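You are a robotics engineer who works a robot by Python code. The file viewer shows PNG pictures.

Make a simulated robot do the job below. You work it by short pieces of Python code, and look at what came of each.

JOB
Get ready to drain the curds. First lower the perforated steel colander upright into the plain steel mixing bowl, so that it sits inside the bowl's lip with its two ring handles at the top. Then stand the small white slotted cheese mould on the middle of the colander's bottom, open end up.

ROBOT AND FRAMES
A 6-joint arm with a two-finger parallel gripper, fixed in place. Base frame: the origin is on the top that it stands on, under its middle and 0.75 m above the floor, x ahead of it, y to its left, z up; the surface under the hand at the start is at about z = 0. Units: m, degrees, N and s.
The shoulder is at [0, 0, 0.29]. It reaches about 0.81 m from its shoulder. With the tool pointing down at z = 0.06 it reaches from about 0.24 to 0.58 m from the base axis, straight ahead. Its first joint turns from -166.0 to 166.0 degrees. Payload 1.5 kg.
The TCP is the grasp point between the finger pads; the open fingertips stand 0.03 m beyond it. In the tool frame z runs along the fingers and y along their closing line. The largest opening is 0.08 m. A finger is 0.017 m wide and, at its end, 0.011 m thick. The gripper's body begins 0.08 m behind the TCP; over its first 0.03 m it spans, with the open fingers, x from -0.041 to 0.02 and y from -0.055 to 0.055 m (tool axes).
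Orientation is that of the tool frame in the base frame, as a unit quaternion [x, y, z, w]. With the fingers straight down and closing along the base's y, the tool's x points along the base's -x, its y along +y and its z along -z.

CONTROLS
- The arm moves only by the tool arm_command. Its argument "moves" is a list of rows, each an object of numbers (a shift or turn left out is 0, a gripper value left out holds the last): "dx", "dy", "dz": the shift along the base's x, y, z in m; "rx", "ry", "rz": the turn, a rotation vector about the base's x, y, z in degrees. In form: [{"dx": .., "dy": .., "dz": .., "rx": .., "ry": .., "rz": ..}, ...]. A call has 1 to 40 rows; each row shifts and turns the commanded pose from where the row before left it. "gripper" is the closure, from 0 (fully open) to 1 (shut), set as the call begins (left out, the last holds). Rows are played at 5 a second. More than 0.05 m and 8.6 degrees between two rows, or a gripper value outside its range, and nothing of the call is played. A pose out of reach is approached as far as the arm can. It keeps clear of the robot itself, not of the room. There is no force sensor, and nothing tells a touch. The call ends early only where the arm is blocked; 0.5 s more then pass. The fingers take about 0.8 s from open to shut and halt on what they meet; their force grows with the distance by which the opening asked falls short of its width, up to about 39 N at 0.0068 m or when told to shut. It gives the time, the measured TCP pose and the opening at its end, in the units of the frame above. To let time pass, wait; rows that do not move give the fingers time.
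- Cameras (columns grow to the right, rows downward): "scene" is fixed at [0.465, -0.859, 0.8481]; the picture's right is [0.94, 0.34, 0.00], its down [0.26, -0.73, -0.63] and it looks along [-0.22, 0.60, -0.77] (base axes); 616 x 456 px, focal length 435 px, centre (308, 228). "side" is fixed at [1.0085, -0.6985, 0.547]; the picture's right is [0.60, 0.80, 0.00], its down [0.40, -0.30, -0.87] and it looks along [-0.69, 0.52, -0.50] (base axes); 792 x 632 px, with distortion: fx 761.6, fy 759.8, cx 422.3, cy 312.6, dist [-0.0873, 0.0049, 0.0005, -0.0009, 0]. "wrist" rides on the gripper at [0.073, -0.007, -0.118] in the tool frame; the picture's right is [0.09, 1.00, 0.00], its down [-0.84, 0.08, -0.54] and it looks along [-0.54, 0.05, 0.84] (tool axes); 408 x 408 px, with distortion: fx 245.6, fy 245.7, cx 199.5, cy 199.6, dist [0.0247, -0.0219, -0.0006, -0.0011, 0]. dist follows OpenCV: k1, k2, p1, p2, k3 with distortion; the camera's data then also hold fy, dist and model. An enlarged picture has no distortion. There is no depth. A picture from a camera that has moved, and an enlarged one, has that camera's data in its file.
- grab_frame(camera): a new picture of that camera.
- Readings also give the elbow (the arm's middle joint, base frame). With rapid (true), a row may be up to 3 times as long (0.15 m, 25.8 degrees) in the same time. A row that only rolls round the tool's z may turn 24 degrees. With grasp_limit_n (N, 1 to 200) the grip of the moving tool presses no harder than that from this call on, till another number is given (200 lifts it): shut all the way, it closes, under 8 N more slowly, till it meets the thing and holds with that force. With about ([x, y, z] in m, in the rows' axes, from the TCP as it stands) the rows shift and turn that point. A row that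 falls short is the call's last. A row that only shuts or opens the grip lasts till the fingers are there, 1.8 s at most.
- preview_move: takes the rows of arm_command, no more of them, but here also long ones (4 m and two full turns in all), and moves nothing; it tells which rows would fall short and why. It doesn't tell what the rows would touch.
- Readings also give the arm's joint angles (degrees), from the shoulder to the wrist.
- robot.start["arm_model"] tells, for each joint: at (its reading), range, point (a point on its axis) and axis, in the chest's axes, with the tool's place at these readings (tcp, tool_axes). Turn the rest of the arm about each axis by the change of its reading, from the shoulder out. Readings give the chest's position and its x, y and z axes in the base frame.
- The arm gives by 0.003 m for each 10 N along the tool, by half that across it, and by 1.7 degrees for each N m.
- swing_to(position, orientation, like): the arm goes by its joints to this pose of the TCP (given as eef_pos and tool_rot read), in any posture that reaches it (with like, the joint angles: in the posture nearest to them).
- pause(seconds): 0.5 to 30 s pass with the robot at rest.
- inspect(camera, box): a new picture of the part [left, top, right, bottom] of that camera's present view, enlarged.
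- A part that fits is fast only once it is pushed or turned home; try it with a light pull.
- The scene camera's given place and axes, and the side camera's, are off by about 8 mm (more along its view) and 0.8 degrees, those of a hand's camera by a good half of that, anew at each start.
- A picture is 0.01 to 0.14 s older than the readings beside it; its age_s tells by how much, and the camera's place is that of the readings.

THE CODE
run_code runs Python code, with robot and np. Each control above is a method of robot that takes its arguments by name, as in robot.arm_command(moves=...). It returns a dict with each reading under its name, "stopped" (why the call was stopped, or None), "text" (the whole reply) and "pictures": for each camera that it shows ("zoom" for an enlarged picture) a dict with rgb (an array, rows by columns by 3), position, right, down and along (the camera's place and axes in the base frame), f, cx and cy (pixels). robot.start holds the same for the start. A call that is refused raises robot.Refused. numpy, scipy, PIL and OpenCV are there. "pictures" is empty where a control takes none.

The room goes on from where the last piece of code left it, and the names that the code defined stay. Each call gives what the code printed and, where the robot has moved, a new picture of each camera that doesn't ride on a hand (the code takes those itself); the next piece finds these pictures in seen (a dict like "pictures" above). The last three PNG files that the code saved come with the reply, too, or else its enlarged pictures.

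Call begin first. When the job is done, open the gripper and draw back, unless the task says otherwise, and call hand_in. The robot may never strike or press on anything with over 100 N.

Request:
begin()

```text
The code runs in /workdir/runs/start0.
time_s: 0.0
eef_pos: [0.1066, -0.3383, 0.3142]
tool_rot: [0.001, 1.0, 0.0, 0.0]
grip_width: 0.0802
joint angles: [72.5, 8.9, 0.0, 95.9, -26.4, 89.5, -98.9]
elbow: [0.0247, -0.0732, 0.5827]
chest position: [0.0, 0.0004, 0.2891]
chest axes: [[1.0, 0.0, 0.0], [0.0, 1.0, 0.0], [0.0, 0.0, 1.0]]
at 0 s; pictures: scene, side
```

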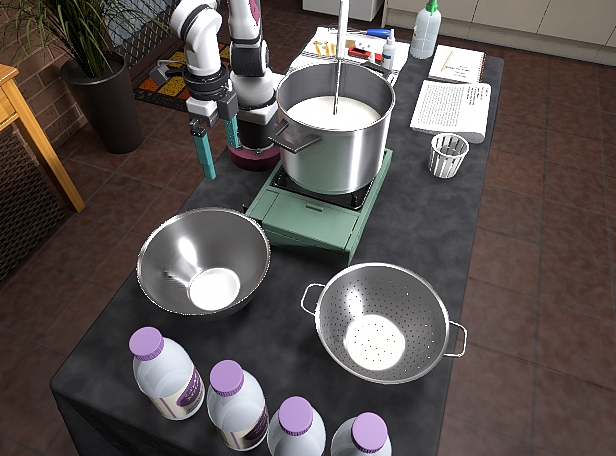

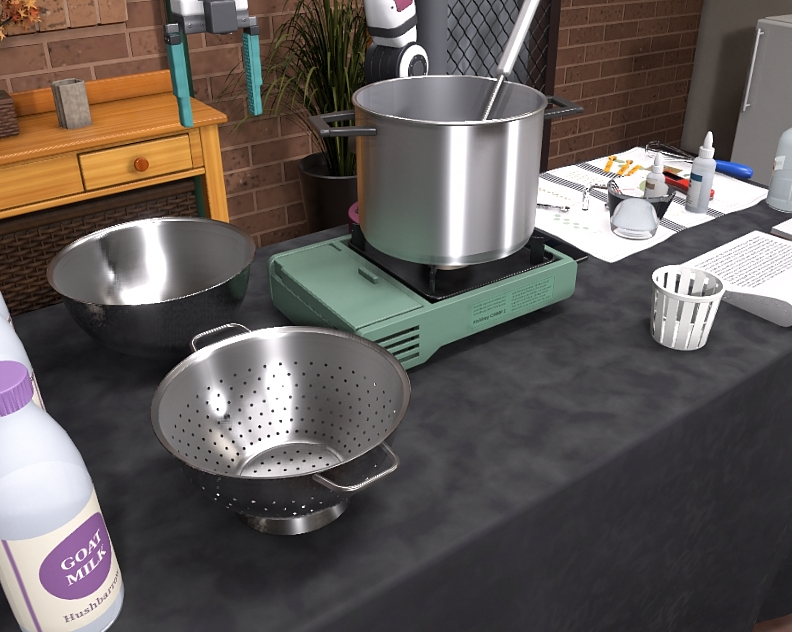

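```python
import json
for k,v in robot.start.items():
    if k!='pictures': print(k, v)
for c,p in robot.start['pictures'].items():
    print(c, {k:(v if k!='rgb' else v.shape) for k,v in p.items()})
r=robot.grab_frame(camera='wrist')
print(r['text'])
print({k:(v if k!='rgb' else v.shape) for k,v in r['pictures']['wrist'].items()})
from PIL import Image
Image.fromarray(r['pictures']['wrist']['rgb']).resize((816,816),Image.LANCZOS).save('w.png')
```

```text
stopped None
text time_s: 0.0
eef_pos: [0.1066, -0.3383, 0.3142]
tool_rot: [0.001, 1.0, 0.0, 0.0]
grip_width: 0.0802
joint angles: [72.5, 8.9, 0.0, 95.9, -26.4, 89.5, -98.9]
elbow: [0.0247, -0.0732, 0.5827]
chest position: [0.0, 0.0004, 0.2891]
chest axes: [[1.0, 0.0, 0.0], [0.0, 1.0, 0.0], [0.0, 0.0, 1.0]]
time_s 0.0
eef_pos [0.1066, -0.3383, 0.3142]
tool_rot [0.001, 1.0, 0.0, 0.0]
grip_width 0.0802
joint angles [72.5, 8.9, 0.0, 95.9, -26.4, 89.5, -98.9]
elbow [0.0247, -0.0732, 0.5827]
chest position [0.0, 0.0004, 0.2891]
chest axes [[1.0, 0.0, 0.0], [0.0, 1.0, 0.0], [0.0, 0.0, 1.0]]
arm_model {'at': [72.5, 8.93, 0.0, 95.92, -26.38, 89.52, -98.87], 'range': [[-164.0, 164.0], [-84.0, 118.0], [0.0, 0.0], [2.0, 147.0], [-164.0, 164.0], [-164.0, 164.0], [-172.0, 172.0]], 'point': [[0.0, 0.0, -0.1], [0.0, 0.0, 0.0], [0.0042, -0.0133, 0.0889], [0.0229, -0.0727, 0.2917], [0.0513, -0.1626, 0.2978], [0.1066, -0.3381, 0.249], [0.1066, -0.3381, 0.179]], 'axis': [[0.0, 0.0, -1.0], [0.9537, 0.3007, 0.0], [0.0, 0.0, 0.0], [0.9537, 0.3007, 0.0], [0.2906, -0.9219, -0.2564], [0.8556, -0.1338, -0.5001], [0.0001, -0.0001, -1.0]], 'slides': [False, False, False, False, False, False, False], 'tcp': [0.1066, -0.3382, 0.024], 'tool_axes': [[-1.0, 0.0002, -0.0001], [0.0002, 1.0, -0.0001], [0.0001, -0.0001, -1.0]]}
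scene {'position': array([ 0.465 , -0.859 ,  0.8481]), 'right': array([0.9397, 0.342 , 0.    ]), 'down': array([ 0.2644, -0.7265, -0.6343]), 'along': array([-0.2169,  0.596 , -0.7731]), 'f': 434.8, 'cx': 308.0, 'cy': 228.0, 'age_s': 0.118, 'rgb': (456, 616, 3)}
wrist {'position': array([ 0.0343, -0.3453,  0.4335]), 'right': array([-0.0923,  0.9958, -0.0012]), 'down': array([0.8361, 0.0782, 0.5431]), 'along': array([ 0.5408,  0.0492, -0.8397]), 'f': 245.6, 'cx': 199.5, 'cy': 199.6, 'fy': 245.7, 'dist': array([ 0.0247, -0.0219, -0.0006, -0.0011,  0.    ]), 'model': 'radial', 'age_s': 0.126, 'rgb': (408, 408, 3)}
side {'position': array([ 1.0085, -0.6985,  0.547 ]), 'right': array([0.5971, 0.8022, 0.    ]), 'down': array([ 0.4014, -0.2988, -0.8658]), 'along': array([-0.6945,  0.517 , -0.5004]), 'f': 761.6, 'cx': 422.3, 'cy': 312.6, 'fy': 759.8, 'dist': array([-0.0873,  0.0049,  0.0005, -0.0009,  0.    ]), 'model': 'radial', 'age_s': 0.097, 'rgb': (632, 792, 3)}
taken
{'position': array([ 0.0343, -0.3453,  0.4335]), 'right': array([-0.0923,  0.9958, -0.0012]), 'down': array([0.8361, 0.0782, 0.5431]), 'along': array([ 0.5408,  0.0492, -0.8397]), 'f': 245.6, 'cx': 199.5, 'cy': 199.6, 'fy': 245.7, 'dist': array([ 0.0247, -0.0219, -0.0006, -0.0011,  0.    ]), 'model': 'radial', 'age_s': 0.126, 'rgb': (408, 408, 3)}
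at 0 s; pictures: w.png
```

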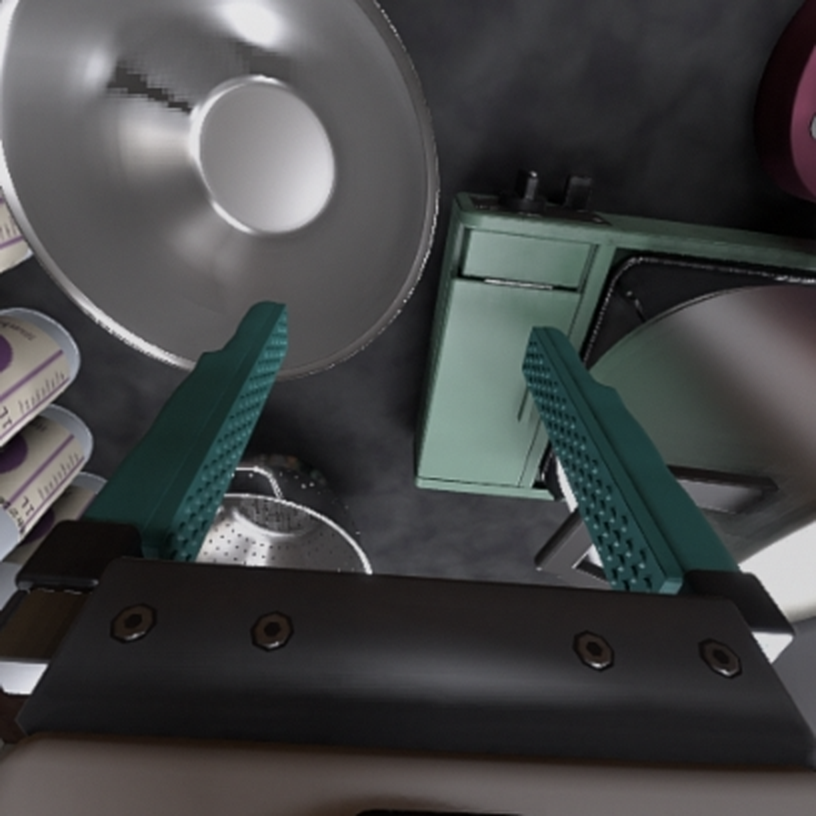

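```python
import cv2
from scipy.spatial.transform import Rotation as Rot
Z={}
def zoom(name,cam,box):
    r=robot.inspect(camera=cam,box=box)
    p=r['pictures']['zoom']; Z[name]=p
    Image.fromarray(p['rgb']).save(name+'.png')
    print(name,{k:(v if k!='rgb' else v.shape) for k,v in p.items()})
    return p
zoom('sc_col','scene',[290,240,480,400])
zoom('sd_col','side',[130,300,430,550])
zoom('sc_bowl','scene',[120,190,290,330])
```

```text
sc_col {'position': array([ 0.465 , -0.859 ,  0.8481]), 'right': array([0.9397, 0.342 , 0.    ]), 'down': array([ 0.2644, -0.7265, -0.6343]), 'along': array([-0.2169,  0.596 , -0.7731]), 'f': 1239.3, 'cx': 88.5, 'cy': -34.2, 'age_s': 0.118, 'rgb': (456, 616, 3)}
sd_col {'position': array([ 1.0085, -0.6985,  0.547 ]), 'right': array([0.5971, 0.8022, 0.    ]), 'down': array([ 0.4014, -0.2988, -0.8658]), 'along': array([-0.6945,  0.517 , -0.5004]), 'f': 1882.9, 'cx': 755.1, 'cy': 31.7, 'age_s': 0.097, 'rgb': (632, 792, 3)}
sc_bowl {'position': array([ 0.465 , -0.859 ,  0.8481]), 'right': array([0.9397, 0.342 , 0.    ]), 'down': array([ 0.2644, -0.7265, -0.6343]), 'along': array([-0.2169,  0.596 , -0.7731]), 'f': 1416.3, 'cx': 643.5, 'cy': 123.8, 'age_s': 0.118, 'rgb': (456, 616, 3)}
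at 0 s; pictures: sc_col.png, sd_col.png, sc_bowl.png
```

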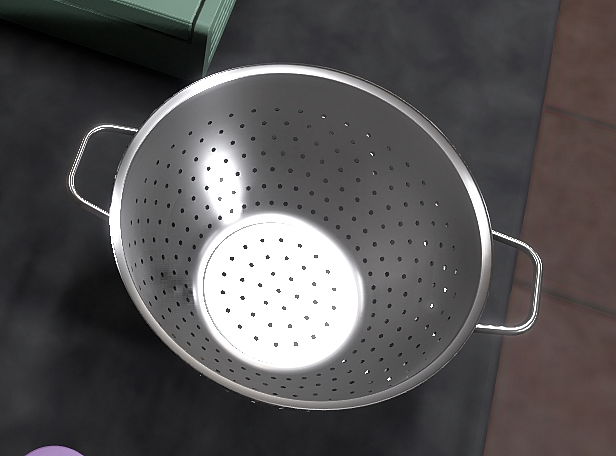

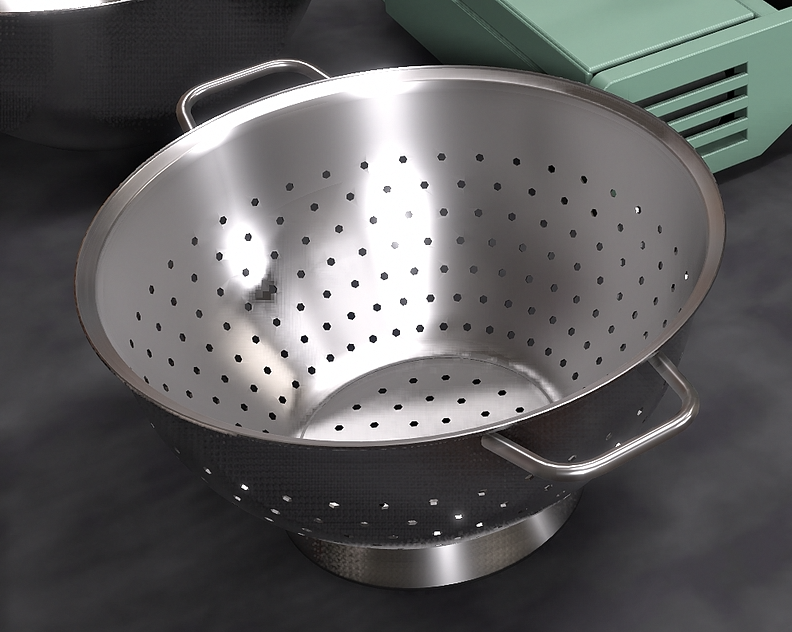

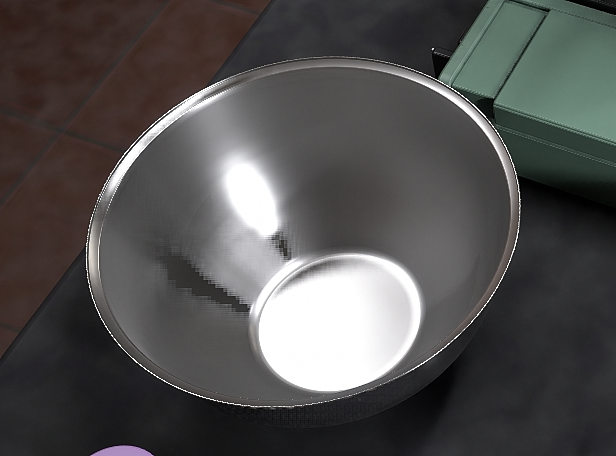

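```python
zoom('sd_bowl','side',[30,190,280,380])
zoom('sd_m','side',[620,245,760,365])
zoom('sc_m','scene',[405,120,495,190])
```

```text
sd_bowl {'position': array([ 1.0085, -0.6985,  0.547 ]), 'right': array([0.5971, 0.8022, 0.    ]), 'down': array([ 0.4014, -0.2988, -0.8658]), 'along': array([-0.6945,  0.517 , -0.5004]), 'f': 2322.7, 'cx': 1226.9, 'cy': 403.2, 'age_s': 0.097, 'rgb': (632, 792, 3)}
sd_m {'position': array([ 1.0085, -0.6985,  0.547 ]), 'right': array([0.5971, 0.8022, 0.    ]), 'down': array([ 0.4014, -0.2988, -0.8658]), 'along': array([-0.6945,  0.517 , -0.5004]), 'f': 3928.9, 'cx': -1005.9, 'cy': 356.5, 'age_s': 0.097, 'rgb': (632, 792, 3)}
sc_m {'position': array([ 0.465 , -0.859 ,  0.8481]), 'right': array([0.9397, 0.342 , 0.    ]), 'down': array([ 0.2644, -0.7265, -0.6343]), 'along': array([-0.2169,  0.596 , -0.7731]), 'f': 2832.6, 'cx': -617.0, 'cy': 703.5, 'age_s': 0.118, 'rgb': (456, 616, 3)}
at 0 s; pictures: sd_bowl.png, sd_m.png, sc_m.png
```

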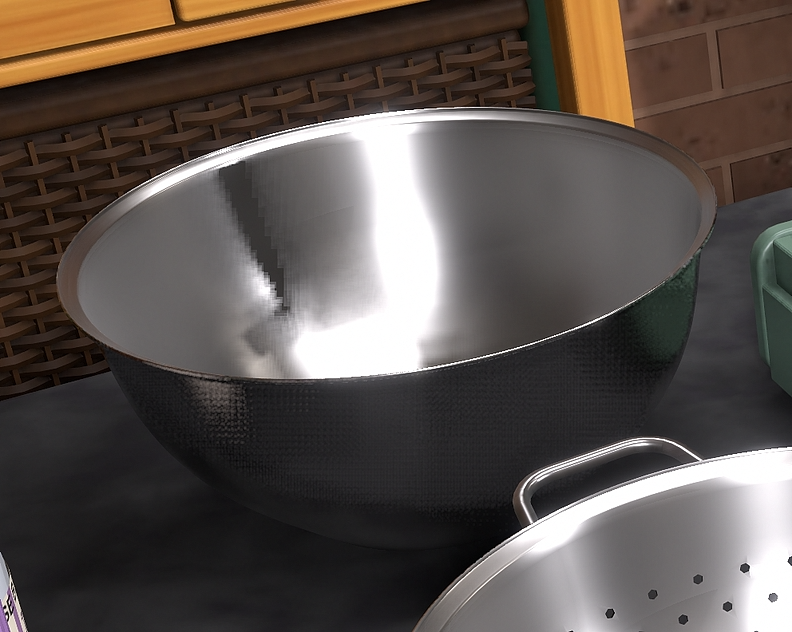

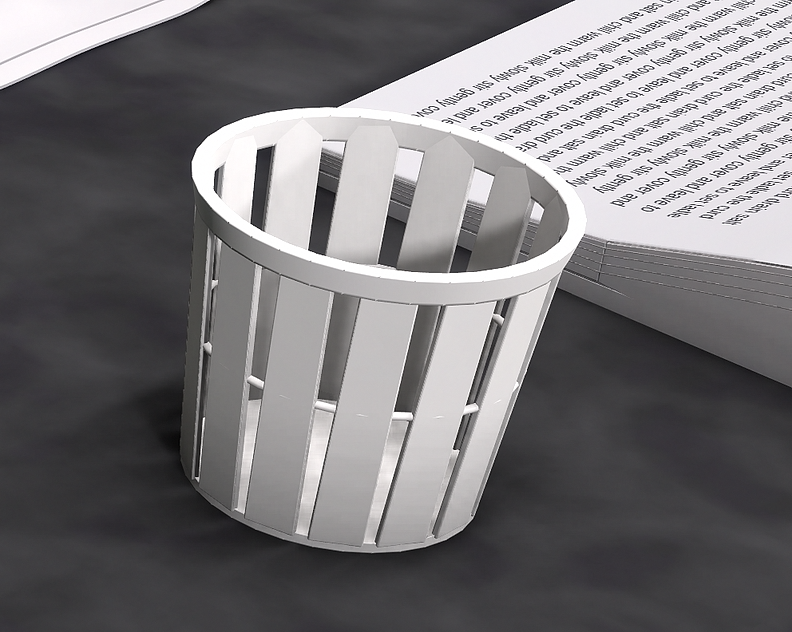

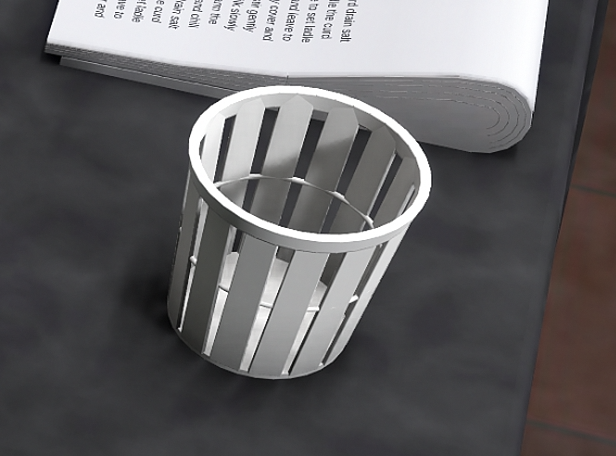

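```python
from scipy.optimize import least_squares
def ray(p,u,v):
    if 'dist' in p:
        K=np.array([[p['f'],0,p['cx']],[0,p['fy'],p['cy']],[0,0,1]])
        x,y=cv2.undistortPoints(np.array([[[u,v]]],float),K,np.array(p['dist'],float))[0,0]
    else:
        x=(u-p['cx'])/p['f']; y=(v-p['cy'])/p['f']
    d=np.array(p['along'])+x*np.array(p['right'])+y*np.array(p['down'])
    return np.array(p['position'],float),d/np.linalg.norm(d)
def onz(p,u,v,z):
    o,d=ray(p,u,v); return o+d*(z-o[2])/d[2]
def proj(p,P):
    P=np.atleast_2d(np.array(P,float))-np.array(p['position'])
    x=P@np.array(p['right']);y=P@np.array(p['down']);z=P@np.array(p['along'])
    x=x/z;y=y/z
    if 'dist' in p:
        k1,k2,p1,p2,k3=p['dist']; r2=x*x+y*y
        s=1+k1*r2+k2*r2**2+k3*r2**3
        xd=x*s+2*p1*x*y+p2*(r2+2*x*x); yd=y*s+p1*(r2+2*y*y)+2*p2*x*y
        return np.c_[xd*p['f']+p['cx'],yd*p['fy']+p['cy']]
    return np.c_[x*p['f']+p['cx'],y*p['f']+p['cy']]
def tri(obs):
    A=np.zeros((3,3));b=np.zeros(3);rs=[]
    for p,u,v in obs:
        o,d=ray(p,u,v);M=np.eye(3)-np.outer(d,d);A+=M;b+=M@o;rs.append((o,M))
    X=np.linalg.solve(A,b)
    return X,[round(float(np.linalg.norm(M@(X-o))),4) for o,M in rs]
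def circ(c,r,n=720):
    t=np.linspace(0,2*np.pi,n,endpoint=False)
    return np.c_[c[0]+r*np.cos(t),c[1]+r*np.sin(t),np.full(n,c[2])]
def fitc(obs,x0,fixz=None):
    def res(x):
        out=[]
        z=x[2] if fixz is None else fixz
        for p,pts in obs:
            for u,v in pts:
                P=onz(p,u,v,z); out.append(np.hypot(P[0]-x[0],P[1]-x[1])-x[3])
        return np.array(out)
    s=least_squares(res,x0)
    return s.x.round(4),np.abs(s.fun).max().round(4)
col_sc=[(109,225),(120,165),(160,107),(220,73),(280,64),(350,76),(420,118),(470,180),(492,250),(482,315),(440,375),(380,403),(320,409),(250,396),(190,363),(135,300)]
col_sd=[(75,285),(100,215),(180,135),(300,84),(440,65),(560,78),(660,120),(715,180),(726,225),(705,295),(640,362),(540,415),(440,441),(340,448),(230,436),(140,395),(90,340)]
bowl_sc=[(87,250),(105,185),(160,118),(240,73),(330,56),(420,74),(490,122),(520,200),(505,275),(450,345),(370,391),(280,407),(200,397),(130,356),(97,305)]
bowl_sd=[(56,280),(85,225),(180,166),(320,121),(470,107),(600,119),(690,160),(717,207),(695,257),(610,313),(480,359),(350,380),(240,382),(130,360),(75,323)]
m_sc=[(188,148),(205,110),(240,91),(280,85),(340,95),(400,130),(431,182),(415,217),(380,235),(335,240),(270,228),(215,195)]
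m_sd=[(191,168),(215,132),(270,112),(330,107),(420,116),(510,147),(570,187),(586,222),(560,258),(500,279),(430,283),(350,274),(270,249),(210,207)]
for n,a,b,A,B,x0 in [('col',col_sc,col_sd,'sc_col','sd_col',[.45,-.45,.1,.1]),('bowl',bowl_sc,bowl_sd,'sc_bowl','sd_bowl',[.15,-.45,.1,.1]),('m',m_sc,m_sd,'sc_m','sd_m',[.5,0,.1,.04])]:
    print(n,fitc([(Z[A],a),(Z[B],b)],x0))
    for z in (.07,.08,.09,.1,.11,.12,.13):
        print('  ',z,fitc([(Z[A],a)],x0,z),fitc([(Z[B],b)],x0,z))
```

```text
col (array([ 0.4626, -0.4558,  0.1242,  0.1215]), np.float64(0.0029))
   0.07 (array([ 0.4626, -0.4243,  0.1   ,  0.1313]), np.float64(0.0029)) (array([ 0.3927, -0.4261,  0.0995,  0.1363]), np.float64(0.0015))
   0.08 (array([ 0.4627, -0.4299,  0.1   ,  0.1296]), np.float64(0.0029)) (array([ 0.4056, -0.4318,  0.0995,  0.1334]), np.float64(0.0015))
   0.09 (array([ 0.4627, -0.4355,  0.1   ,  0.1279]), np.float64(0.0029)) (array([ 0.4185, -0.4375,  0.1   ,  0.1306]), np.float64(0.0015))
   0.1 (array([ 0.4627, -0.4411,  0.1   ,  0.1263]), np.float64(0.0028)) (array([ 0.4315, -0.4432, -0.551 ,  0.1277]), np.float64(0.0014))
   0.11 (array([ 0.4628, -0.4467,  0.1   ,  0.1246]), np.float64(0.0028)) (array([ 0.4444, -0.4489, -0.5514,  0.1249]), np.float64(0.0014))
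   0.12 (array([ 0.4628, -0.4523,  0.1   ,  0.1229]), np.float64(0.0028)) (array([ 0.4573, -0.4546,  0.0847,  0.122 ]), np.float64(0.0014))
   0.13 (array([ 0.4628, -0.4578,  0.1   ,  0.1212]), np.float64(0.0027)) (array([ 0.4702, -0.4603,  0.0987,  0.1191]), np.float64(0.0013))
bowl (array([ 0.0859, -0.4452,  0.1191,  0.1339]), np.float64(0.0079))
   0.07 (array([ 0.0605, -0.412 ,  0.3449,  0.1442]), np.float64(0.002)) (array([-0.0198, -0.4216, -0.1243,  0.1479]), np.float64(0.0028))
   0.08 (array([ 0.0657, -0.4178,  0.3442,  0.1424]), np.float64(0.002)) (array([ 0.0017, -0.4274,  0.1   ,  0.1448]), np.float64(0.0028))
   0.09 (array([ 0.0709, -0.4235,  0.347 ,  0.1405]), np.float64(0.002)) (array([ 0.0233, -0.4332, -0.0178,  0.1417]), np.float64(0.0027))
   0.1 (array([ 0.0761, -0.4293,  0.1135,  0.1386]), np.float64(0.0019)) (array([ 0.0449, -0.439 ,  0.0394,  0.1386]), np.float64(0.0027))
   0.11 (array([ 0.0813, -0.435 ,  0.1075,  0.1368]), np.float64(0.0019)) (array([ 0.0664, -0.4448,  0.1   ,  0.1355]), np.float64(0.0026))
   0.12 (array([ 0.0865, -0.4408,  0.1009,  0.1349]), np.float64(0.0019)) (array([ 0.088 , -0.4506,  0.0962,  0.1324]), np.float64(0.0025))
   0.13 (array([ 0.0917, -0.4465,  0.1   ,  0.1331]), np.float64(0.0018)) (array([ 0.1095, -0.4564, -0.3974,  0.1293]), np.float64(0.0025))
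m (array([0.5066, 0.1321, 0.078 , 0.0495]), np.float64(0.0118))
   0.07 (array([0.5122, 0.1522, 0.1002, 0.0498]), np.float64(0.0021)) (array([0.4946, 0.1376, 0.1001, 0.0495]), np.float64(0.0007))
   0.08 (array([0.5116, 0.1392, 0.1001, 0.0492]), np.float64(0.0021)) (array([0.5054, 0.1201, 0.1159, 0.0484]), np.float64(0.0007))
   0.09 (array([0.511 , 0.1262, 0.1   , 0.0485]), np.float64(0.0021)) (array([0.5162, 0.1026, 0.1005, 0.0474]), np.float64(0.0007))
   0.1 (array([ 0.5104,  0.1133, -0.0268,  0.0479]), np.float64(0.002)) (array([0.527 , 0.085 , 0.1   , 0.0463]), np.float64(0.0007))
   0.11 (array([0.5098, 0.1003, 0.1   , 0.0472]), np.float64(0.002)) (array([0.5377, 0.0675, 0.1312, 0.0453]), np.float64(0.0007))
   0.12 (array([0.5092, 0.0873, 0.1   , 0.0466]), np.float64(0.002)) (array([0.5485, 0.05  , 0.1   , 0.0443]), np.float64(0.0007))
   0.13 (array([0.5086, 0.0743, 0.1   , 0.046 ]), np.float64(0.0019)) (array([0.5593, 0.0324, 0.1   , 0.0432]), np.float64(0.0006))
at 0 s; pictures: none, as the robot has not moved
```

```python
zoom('sc_pot','scene',[160,0,440,210])
zoom('sd_pot','side',[280,0,620,280])
S0=robot.start['pictures']
print('stick bottom',tri([(S0['scene'],336,112),(S0['side'],484,120)]))
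print('potL handle',tri([(S0['scene'],281,146),(S0['side'],320,127)]))
for u,v in [(146,343),(226,375),(296,414),(369,431)]:
    print([onz(S0['scene'],u,v,z).round(3) for z in (.25,.28,.3)])
```

```text
sc_pot {'position': array([ 0.465 , -0.859 ,  0.8481]), 'right': array([0.9397, 0.342 , 0.    ]), 'down': array([ 0.2644, -0.7265, -0.6343]), 'along': array([-0.2169,  0.596 , -0.7731]), 'f': 944.2, 'cx': 325.4, 'cy': 495.1, 'age_s': 0.118, 'rgb': (456, 616, 3)}
sd_pot {'position': array([ 1.0085, -0.6985,  0.547 ]), 'right': array([0.5971, 0.8022, 0.    ]), 'down': array([ 0.4014, -0.2988, -0.8658]), 'along': array([-0.6945,  0.517 , -0.5004]), 'f': 1672.9, 'cx': 332.7, 'cy': 703.9, 'age_s': 0.097, 'rgb': (632, 792, 3)}
stick bottom (array([ 0.24078751, -0.03459265,  0.25151043]), [0.0139, 0.0139])
potL handle (array([ 0.1810675 , -0.2400823 ,  0.27649284]), [0.0025, 0.0025])
[array([ 0.149, -0.683,  0.25 ]), array([ 0.165, -0.692,  0.28 ]), array([ 0.175, -0.698,  0.3  ])]
[array([ 0.28 , -0.686,  0.25 ]), array([ 0.29 , -0.695,  0.28 ]), array([ 0.296, -0.7  ,  0.3  ])]
[array([ 0.391, -0.701,  0.25 ]), array([ 0.394, -0.709,  0.28 ]), array([ 0.397, -0.714,  0.3  ])]
[array([ 0.486, -0.689,  0.25 ]), array([ 0.485, -0.697,  0.28 ]), array([ 0.485, -0.703,  0.3  ])]
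at 0 s; pictures: sc_pot.png, sd_pot.png
```

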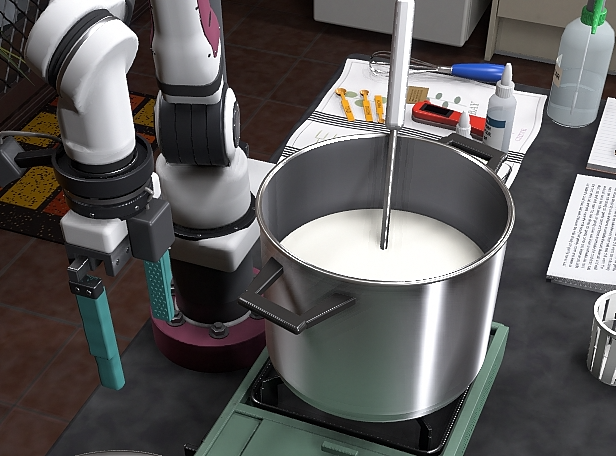

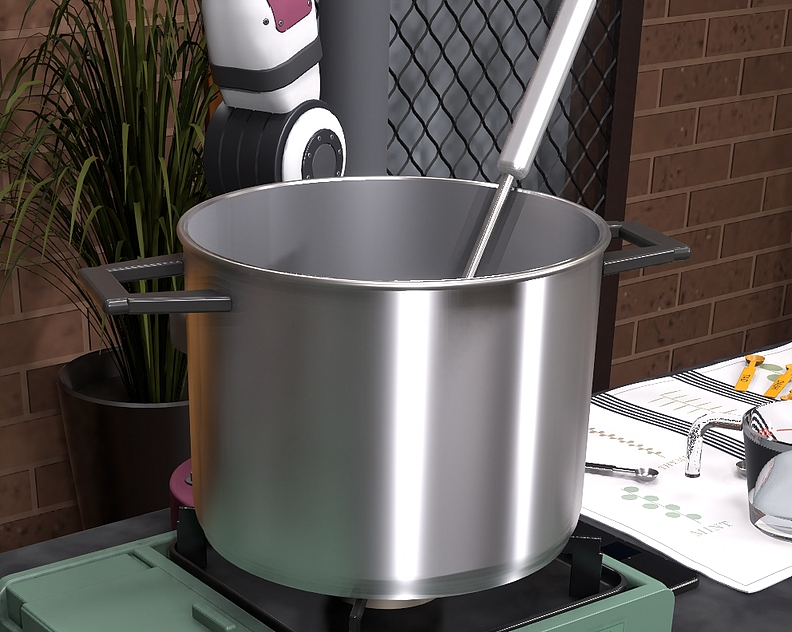

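```python
ST={'pos':np.array(robot.start['eef_pos']),'R':Rot.from_quat(robot.start['tool_rot']),'q':robot.start['joint angles']}
def upd(r,show=True):
    ST['pos']=np.array(r['eef_pos']);ST['R']=Rot.from_quat(r['tool_rot']);ST['q']=r['joint angles'];ST['w']=r['grip_width'];ST['r']=r
    if show: print('t',r['time_s'],'pos',r['eef_pos'],'rot',r['tool_rot'],'w',r['grip_width'],'q',r['joint angles'],'elbow',r['elbow'],'stopped',r['stopped'])
    return r
def mkrows(p0,R0,p1,R1,step=0.025,ast=5,ease=True):
    dp=np.array(p1,float)-p0; rv=(R1*R0.inv()).as_rotvec(degrees=True)
    n=max(1,int(np.ceil(max(np.linalg.norm(dp)/step,np.linalg.norm(rv)/ast))))
    if ease and n>=2:
        w=np.array([.33,.67]+[1]*(n-1)+[.67,.33])
    else: w=np.ones(n)
    w=w/w.sum()
    return [dict(dx=float(dp[0]*a),dy=float(dp[1]*a),dz=float(dp[2]*a),rx=float(rv[0]*a),ry=float(rv[1]*a),rz=float(rv[2]*a)) for a in w]
def play(rows,show=True,**kw):
    for i in range(0,len(rows),40):
        r=upd(robot.arm_command(moves=rows[i:i+40],**kw),show)
        if r['stopped']: print(r['text']); break
    return r
def goto(p,R=None,step=0.025,ast=5,**kw):
    R=ST['R'] if R is None else R
    return play(mkrows(ST['pos'],ST['R'],p,R,step,ast),**kw)
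def prev(wps):
    p,R=ST['pos'],ST['R'];rows=[]
    for p1,R1 in wps:
        rows+=mkrows(p,R,p1,R1,10,1000,False);p,R=np.array(p1,float),R1
    r=robot.preview_move(moves=rows);print(r['text']);return r
RD=Rot.from_quat([0,1,0,0])
def Rz(a): return Rot.from_euler('z',a,degrees=True)
W={}
def wrist(name,scale=2):
    r=robot.grab_frame(camera='wrist');p=r['pictures']['wrist'];W[name]=p;p['tcp']=ST['pos'].copy();p['R']=ST['R']
    Image.fromarray(p['rgb']).resize((408*scale,408*scale),Image.LANCZOS).save(name+'.png');return p
W['w0']=robot.start['pictures']['wrist'];W['w0']['tcp']=ST['pos'].copy();W['w0']['R']=ST['R']
R1=Rot.from_euler('y',15,degrees=True)*RD
prev([([0.10,-0.42,0.36],R1),([0.42,-0.42,0.36],RD)])
```

```text
would fall short: row 2 (row 2: joint 5 at its end (1 is at the shoulder); short by 0.169 m and 7.0 degrees; no clear posture reaches the last pose from here)
at 0 s; pictures: scene, side
```

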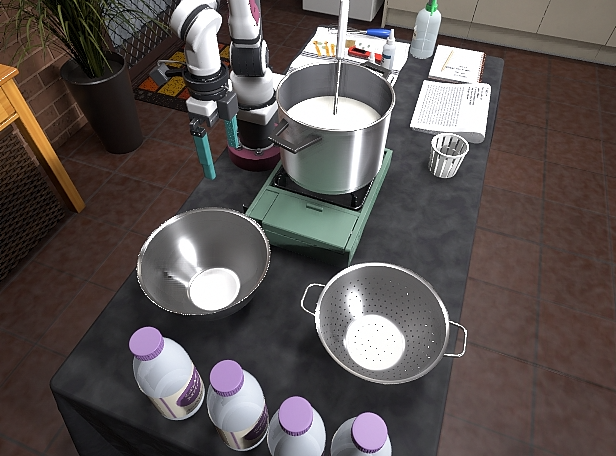

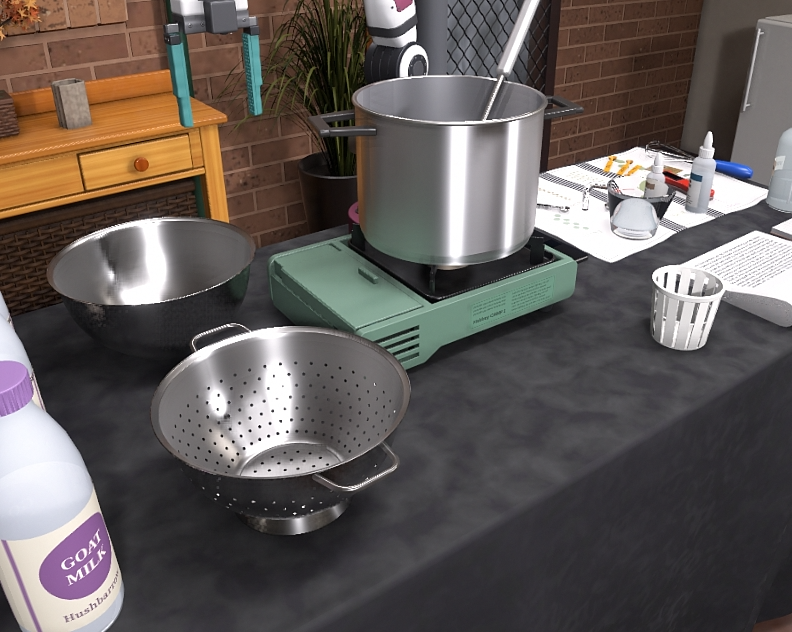

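```python
AM=robot.start['arm_model'];CH=np.array(robot.start['chest position'])
AT=np.array(AM['at']);PT=np.array(AM['point']);AX=np.array(AM['axis']);RG=np.array(AM['range'])
JI=[0,1,3,4,5,6]
TA=Rot.from_matrix(np.array(AM['tool_axes']).T).as_matrix()
def rod(a,t):
    a=a/np.linalg.norm(a);K=np.array([[0,-a[2],a[1]],[a[2],0,-a[0]],[-a[1],a[0],0]])
    return np.eye(3)+np.sin(t)*K+(1-np.cos(t))*K@K
def fk(q,full=False):
    M=np.eye(3);t=np.zeros(3);pts=[]
    for i in range(7):
        pts.append(M@PT[i]+t+CH)
        if i==2: continue
        Ri=rod(AX[i],np.radians(q[i]-AT[i]))
        t=t+M@(PT[i]-Ri@PT[i]);M=M@Ri
    p=M@np.array(AM['tcp'])+t+CH
    return (p,M@TA,np.array(pts)) if full else (p,M@TA)
def ik(p,R,q0=None):
    q0=np.array(ST['q'] if q0 is None else q0,float);Rm=R.as_matrix()
    def f(x):
        q=np.zeros(7);q[JI]=x;pp,M=fk(q)
        return np.r_[(pp-p),0.2*Rot.from_matrix(M@Rm.T).as_rotvec()]
    s=least_squares(f,np.clip(q0[JI],RG[JI,0]+.01,RG[JI,1]-.01),bounds=(RG[JI,0],RG[JI,1]))
    q=np.zeros(7);q[JI]=s.x
    return q.round(1),round(float(np.linalg.norm(s.fun)),4)
print(fk(ST['q'],True))
def pose(az,tilt,roll=0):
    # fingers lean toward azimuth az by tilt; roll=0: camera on the side opposite az
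    return Rz(az)*Rot.from_euler('y',-tilt,degrees=True)*RD*Rz(roll)
for tilt in (0,10,20,30,45):
  for z in (0.1,0.2,0.3,0.4,0.5,.6):
    ok=[r for r in np.arange(0.2,0.8,0.04) if ik(np.array([0,-r,z]),pose(-90,tilt),[90,20,0,90,-20,80,-20])[1]<1e-3]
    print(tilt,z,(round(min(ok),2),round(max(ok),2)) if ok else None)
```

```text
(array([ 0.10654146, -0.33796706,  0.31338304]), array([[-9.99999827e-01, -5.87569186e-04, -6.00464122e-06],
       [-5.87560664e-04,  9.99998940e-01, -1.33236773e-03],
       [ 6.78749308e-06, -1.33236397e-03, -9.99999112e-01]]), array([[ 0.00000000e+00,  4.00000000e-04,  1.89100000e-01],
       [ 0.00000000e+00,  4.00000000e-04,  2.89100000e-01],
       [ 4.18600221e-03, -1.28556046e-02,  3.78007291e-01],
       [ 2.28540690e-02, -7.21543252e-02,  5.80839869e-01],
       [ 5.12524575e-02, -1.62049214e-01,  5.87022141e-01],
       [ 1.06565246e-01, -3.37589763e-01,  5.38382742e-01],
       [ 1.06557824e-01, -3.37676030e-01,  4.68382796e-01]]))
0 0.1 (np.float64(0.24), np.float64(0.56))
0 0.2 (np.float64(0.2), np.float64(0.56))
0 0.3 (np.float64(0.2), np.float64(0.52))
0 0.4 (np.float64(0.2), np.float64(0.44))
0 0.5 (np.float64(0.2), np.float64(0.32))
0 0.6 None
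10 0.1 (np.float64(0.28), np.float64(0.6))
10 0.2 (np.float64(0.24), np.float64(0.6))
10 0.3 (np.float64(0.2), np.float64(0.56))
10 0.4 (np.float64(0.2), np.float64(0.48))
10 0.5 (np.float64(0.2), np.float64(0.4))
10 0.6 None
20 0.1 (np.float64(0.32), np.float64(0.64))
20 0.2 (np.float64(0.28), np.float64(0.64))
20 0.3 (np.float64(0.2), np.float64(0.6))
20 0.4 (np.float64(0.2), np.float64(0.56))
20 0.5 (np.float64(0.2), np.float64(0.48))
20 0.6 (np.float64(0.2), np.float64(0.28))
30 0.1 (np.float64(0.36), np.float64(0.68))
30 0.2 (np.float64(0.32), np.float64(0.68))
30 0.3 (np.float64(0.2), np.float64(0.64))
30 0.4 (np.float64(0.2), np.float64(0.6))
30 0.5 (np.float64(0.2), np.float64(0.52))
30 0.6 (np.float64(0.2), np.float64(0.4))
45 0.1 (np.float64(0.4), np.float64(0.72))
45 0.2 (np.float64(0.4), np.float64(0.72))
45 0.3 (np.float64(0.32), np.float64(0.68))
45 0.4 (np.float64(0.2), np.float64(0.64))
45 0.5 (np.float64(0.2), np.float64(0.6))
45 0.6 (np.float64(0.2), np.float64(0.48))
at 0 s; pictures: none, as the robot has not moved
```

```python
wps=[([0.09,-0.42,0.32],pose(-30,0)),([0.09,-0.42,0.30],pose(-75,0)),([0.36,-0.38,0.28],pose(-45,0))]
for p,R in wps: print(ik(np.array(p),R))
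prev(wps)
goto(*wps[0]);wrist('w1')
goto(*wps[1]);wrist('w2')
```

```text
(array([ 77.9,  23.8,   0. ,  73.7, -30.5,  99.2, -78.4]), 0.0)
(array([ 77.9,  24. ,   0. ,  77.4, -28.2,  94. , -31.1]), 0.0)
(array([ 46.6,  48.7,   0. ,  39.2, -36.8, 112.5, -38.4]), 0.0)
every row is in reach
t 2.2 pos [0.0885, -0.4201, 0.3187] rot [0.26, 0.966, 0.0, 0.002] w 0.0802 q [78.1, 23.6, 0.0, 74.2, -30.0, 98.7, -78.3] elbow [0.0289, -0.144, 0.5523] stopped None
t 5.1 pos [0.0919, -0.4196, 0.3007] rot [0.607, 0.795, -0.002, -0.001] w 0.0802 q [77.6, 23.9, 0.0, 77.6, -28.3, 93.8, -30.9] elbow [0.0303, -0.146, 0.5518] stopped None
at 5 s; pictures: scene, side, w1.png, w2.png
```

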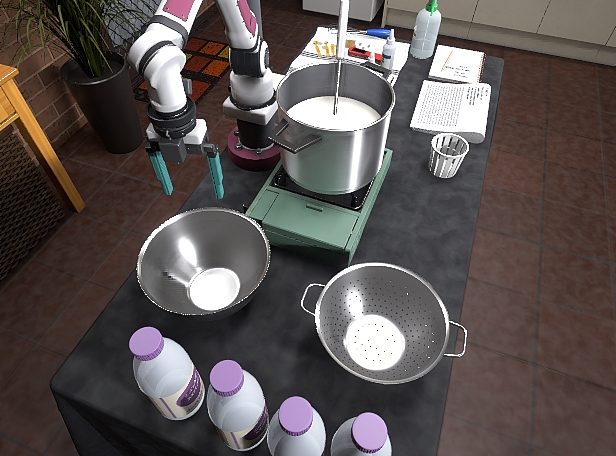

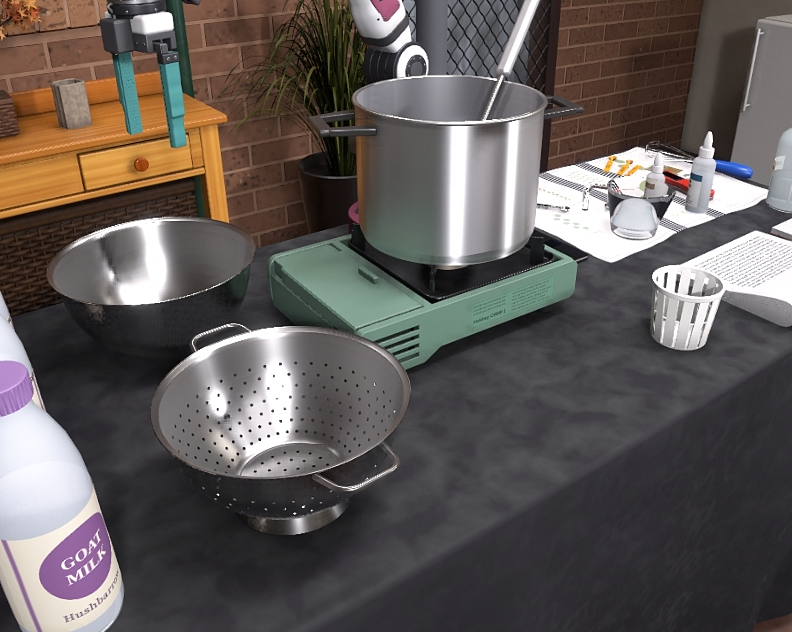

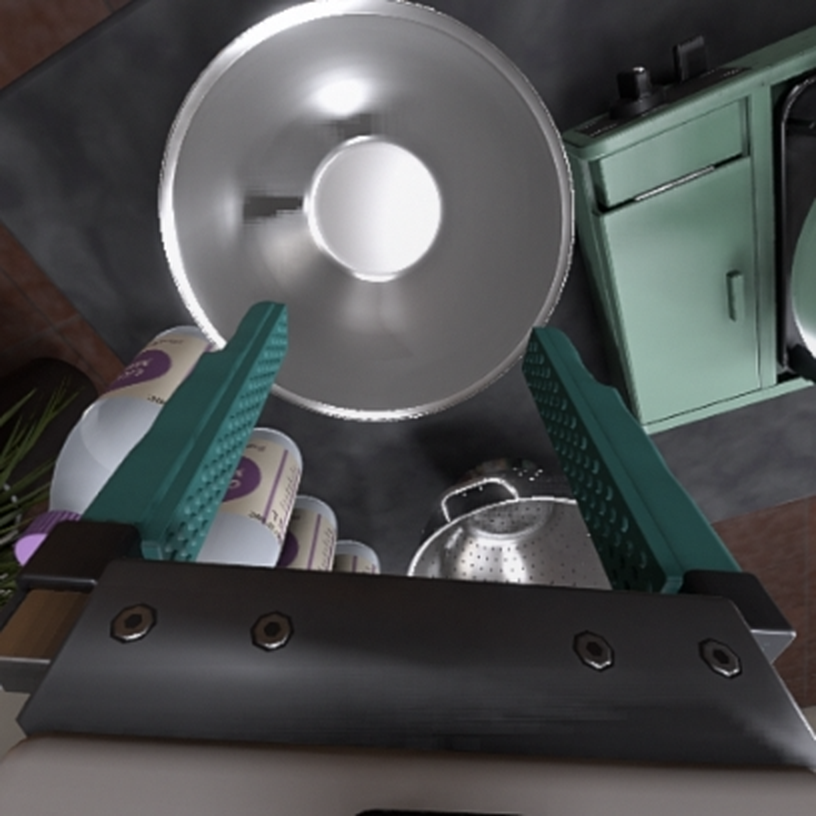

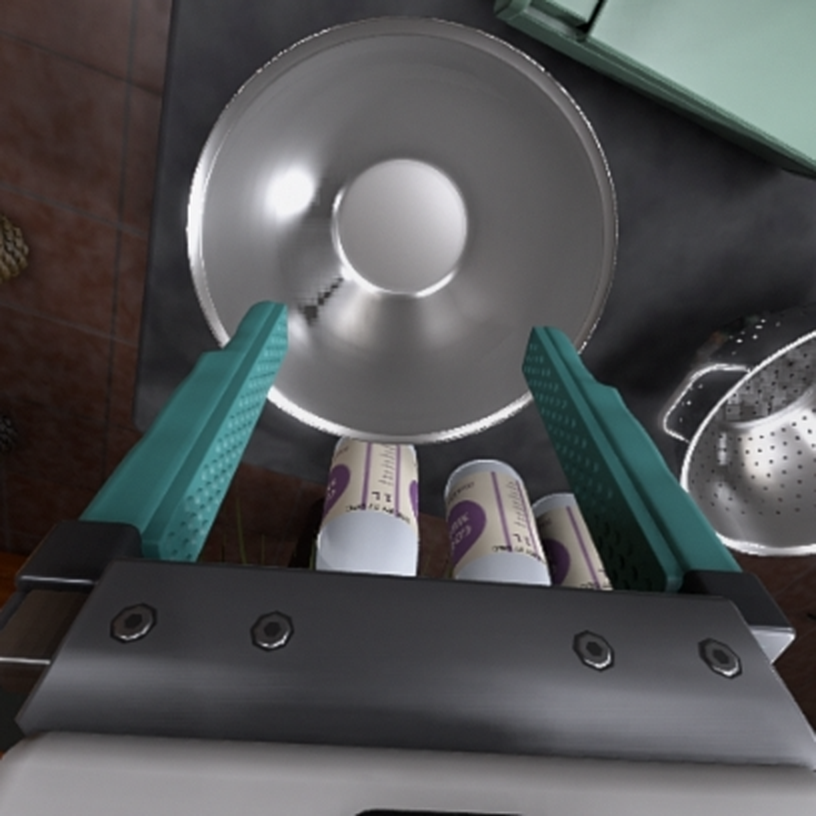

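```python
goto([0.26,-0.43,0.27],pose(-70,0));wrist('w3')
goto([0.39,-0.39,0.25],pose(-45,0));wrist('w4')
zoom('sd_g1','side',[150,0,400,200])
```

```text
t 7.6 pos [0.2597, -0.4297, 0.2712] rot [0.574, 0.819, 0.003, 0.001] w 0.0802 q [59.0, 41.6, 0.0, 54.3, -31.2, 101.6, -20.5] elbow [0.1109, -0.1884, 0.4956] stopped None
t 9.7 pos [0.3897, -0.3898, 0.2483] rot [0.386, 0.923, 0.0, -0.004] w 0.0802 q [45.0, 63.0, 0.0, 17.7, -43.3, 123.8, -42.8] elbow [0.1998, -0.197, 0.3989] stopped None
sd_g1 {'position': array([ 1.0085, -0.6985,  0.547 ]), 'right': array([0.5971, 0.8022, 0.    ]), 'down': array([ 0.4014, -0.2988, -0.8658]), 'along': array([-0.6945,  0.517 , -0.5004]), 'f': 2305.0, 'cx': 852.6, 'cy': 974.6, 'age_s': 0.107, 'rgb': (632, 792, 3)}
at 10 s; pictures: scene, side, w3.png, w4.png, sd_g1.png
```

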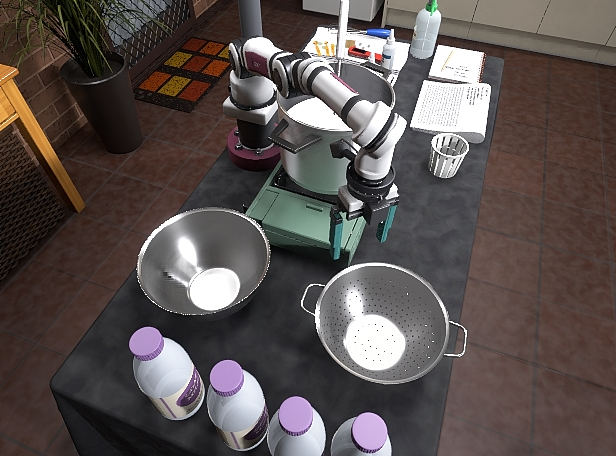

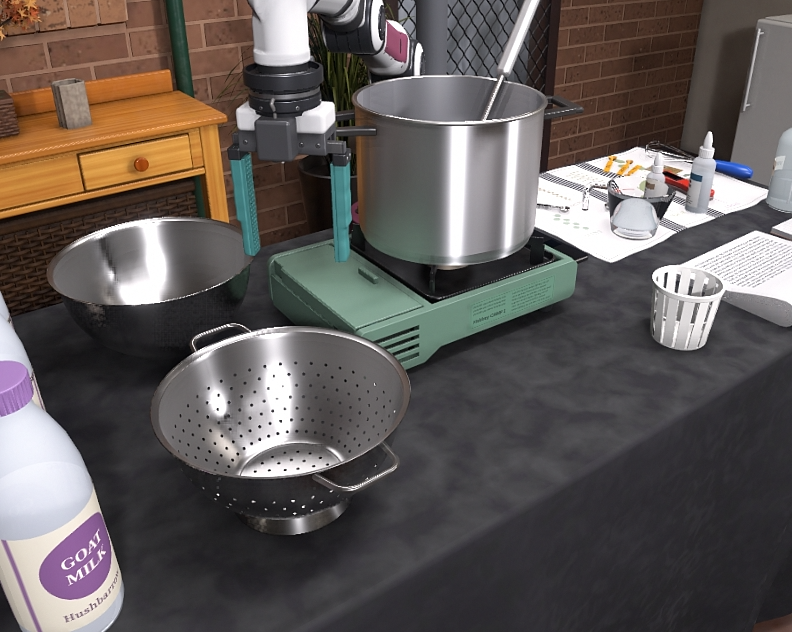

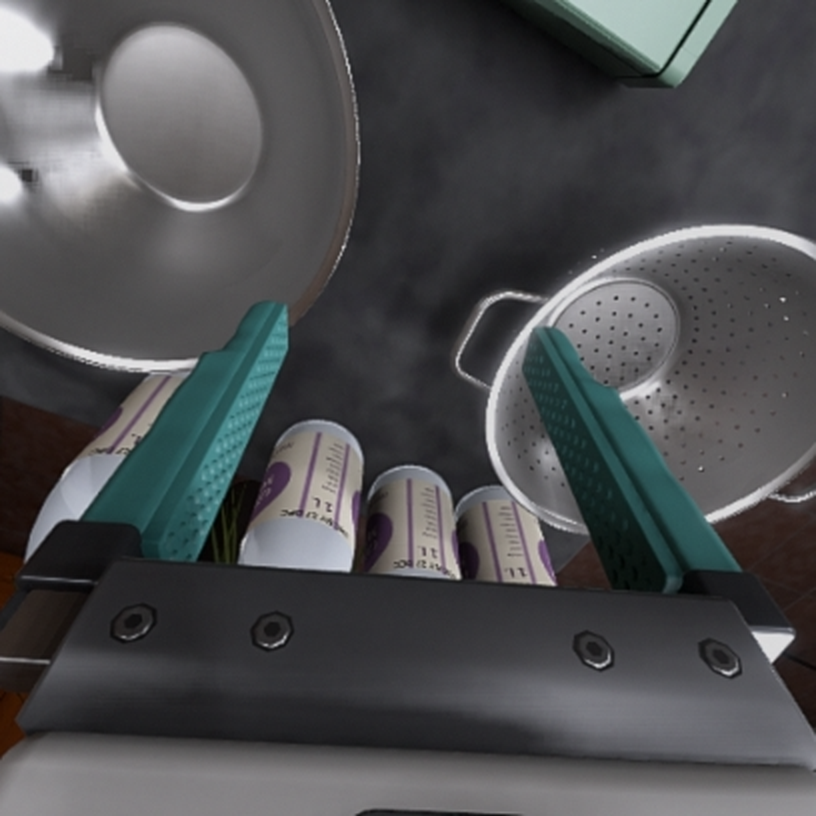

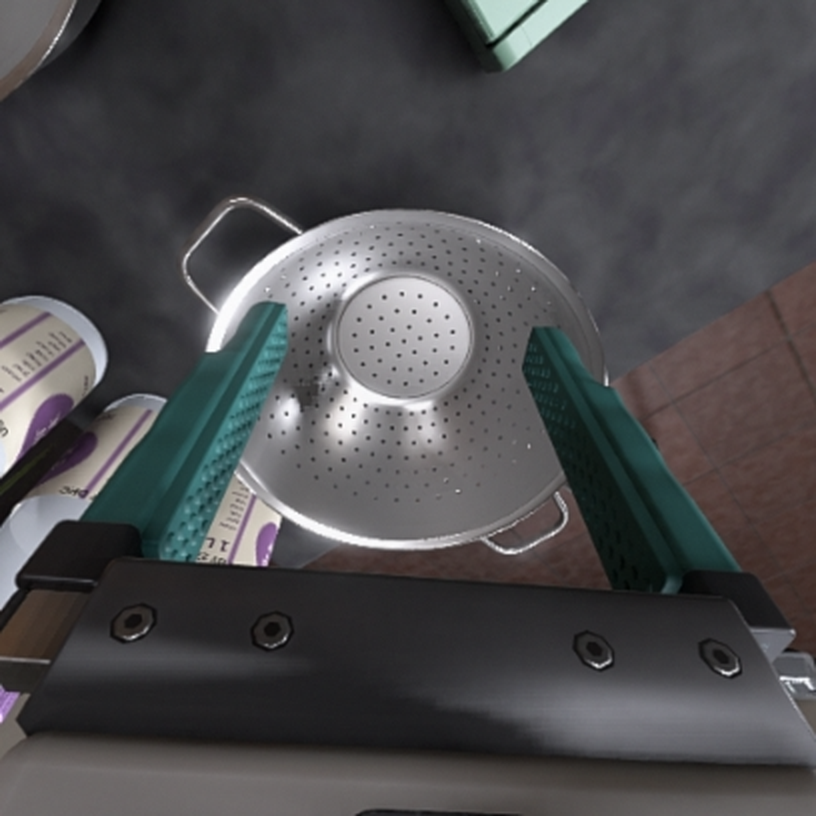

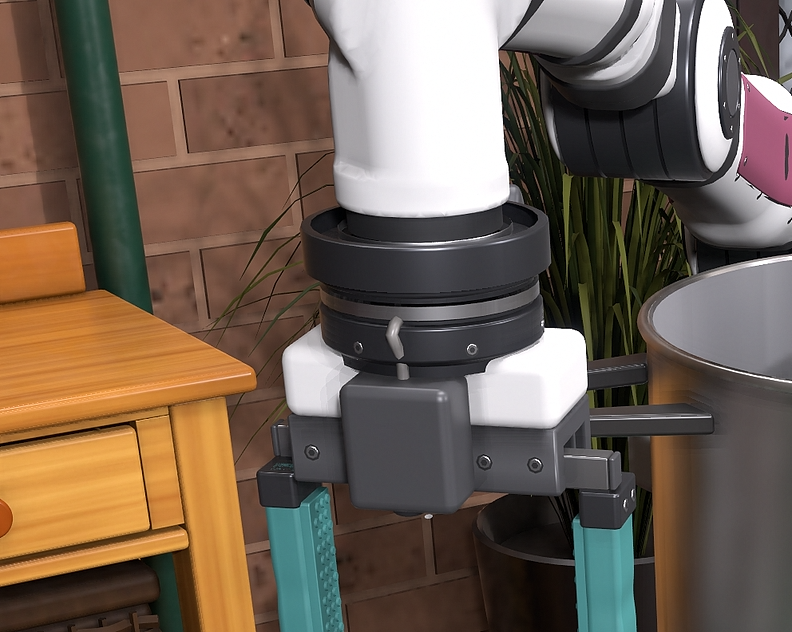

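```python
def h(pts): return [((u+.5)/2-.5,(v+.5)/2-.5) for u,v in pts]
bowl_w1=h([(159,210),(172,135),(215,62),(280,12),(470,25),(535,90),(570,165),(573,235),(555,300),(490,382),(440,411),(380,421),(320,413),(200,330),(170,275)])
bowl_w2=h([(187,225),(205,140),(255,72),(325,28),(400,16),(480,30),(555,80),(603,155),(619,230),(608,305),(500,421),(450,440),(390,444),(330,434),(280,408),(205,315)])
bowl_w3=h([(330,5),(352,80),(360,160),(350,235),(320,295),(170,373),(110,371),(50,353),(5,329)])
bowl_w0=h([(378,5),(420,90),(439,190),(428,260),(390,322),(330,367),(290,379),(150,360),(80,315),(30,255)])
col_w3=h([(486,415),(500,365),(550,300),(600,262),(670,234),(730,225),(790,234),(500,475),(540,518),(575,533),(740,513),(790,482)])
col_w4=h([(210,345),(235,285),(290,238),(350,215),(410,209),(480,222),(545,258),(590,315),(606,370),(550,500),(500,532),(440,548),(380,549),(310,531),(260,496)])
pot_sc=[(256,205),(275,163),(320,140),(380,133),(450,146),(500,178),(515,215),(500,252),(450,278),(390,284),(320,271),(270,238)]
pot_sd=[(177,232),(220,197),(300,180),(380,177),(480,184),(560,200),(611,235),(580,266),(500,286),(400,290),(300,281),(210,259)]
OBS={'bowl':[('scene',Z['sc_bowl'],bowl_sc),('side',Z['sd_bowl'],bowl_sd),('wrist',W['w1'],bowl_w1),('wrist',W['w2'],bowl_w2),('wrist',W['w3'],bowl_w3),('wrist',W['w0'],bowl_w0)],
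'col':[('scene',Z['sc_col'],col_sc),('side',Z['sd_col'],col_sd),('wrist',W['w3'],col_w3),('wrist',W['w4'],col_w4)],
'm':[('scene',Z['sc_m'],m_sc),('side',Z['sd_m'],m_sd)],
'pot':[('scene',Z['sc_pot'],pot_sc),('side',Z['sd_pot'],pot_sd)]}
for n in ('bowl','col'):
    print(n,fitc([(p,pts) for c,p,pts in OBS[n] if c=='wrist'],[.1,-.45,.12,.12] if n=='bowl' else [.46,-.45,.12,.12]))
print(fitc([(p,pts) for c,p,pts in OBS['pot']],[.25,-.05,.3,.13]))
zoom('sd_f1','side',[200,110,400,280]); zoom('sc_f1','scene',[300,170,430,280])
```

```text
bowl (array([ 0.1037, -0.4483,  0.117 ,  0.1319]), np.float64(0.0045))
col (array([ 0.4592, -0.4477,  0.1335,  0.1144]), np.float64(0.0044))
(array([ 0.2307, -0.06  ,  0.2949,  0.131 ]), np.float64(0.0161))
sd_f1 {'position': array([ 1.0085, -0.6985,  0.547 ]), 'right': array([0.5971, 0.8022, 0.    ]), 'down': array([ 0.4014, -0.2988, -0.8658]), 'along': array([-0.6945,  0.517 , -0.5004]), 'f': 2778.4, 'cx': 847.5, 'cy': 751.3, 'age_s': 0.107, 'rgb': (632, 792, 3)}
sc_f1 {'position': array([ 0.465 , -0.859 ,  0.8481]), 'right': array([0.9397, 0.342 , 0.    ]), 'down': array([ 0.2644, -0.7265, -0.6343]), 'along': array([-0.2169,  0.596 , -0.7731]), 'f': 1802.6, 'cx': 71.7, 'cy': 240.4, 'age_s': 0.095, 'rgb': (456, 616, 3)}
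at 10 s; pictures: sd_f1.png, sc_f1.png
```

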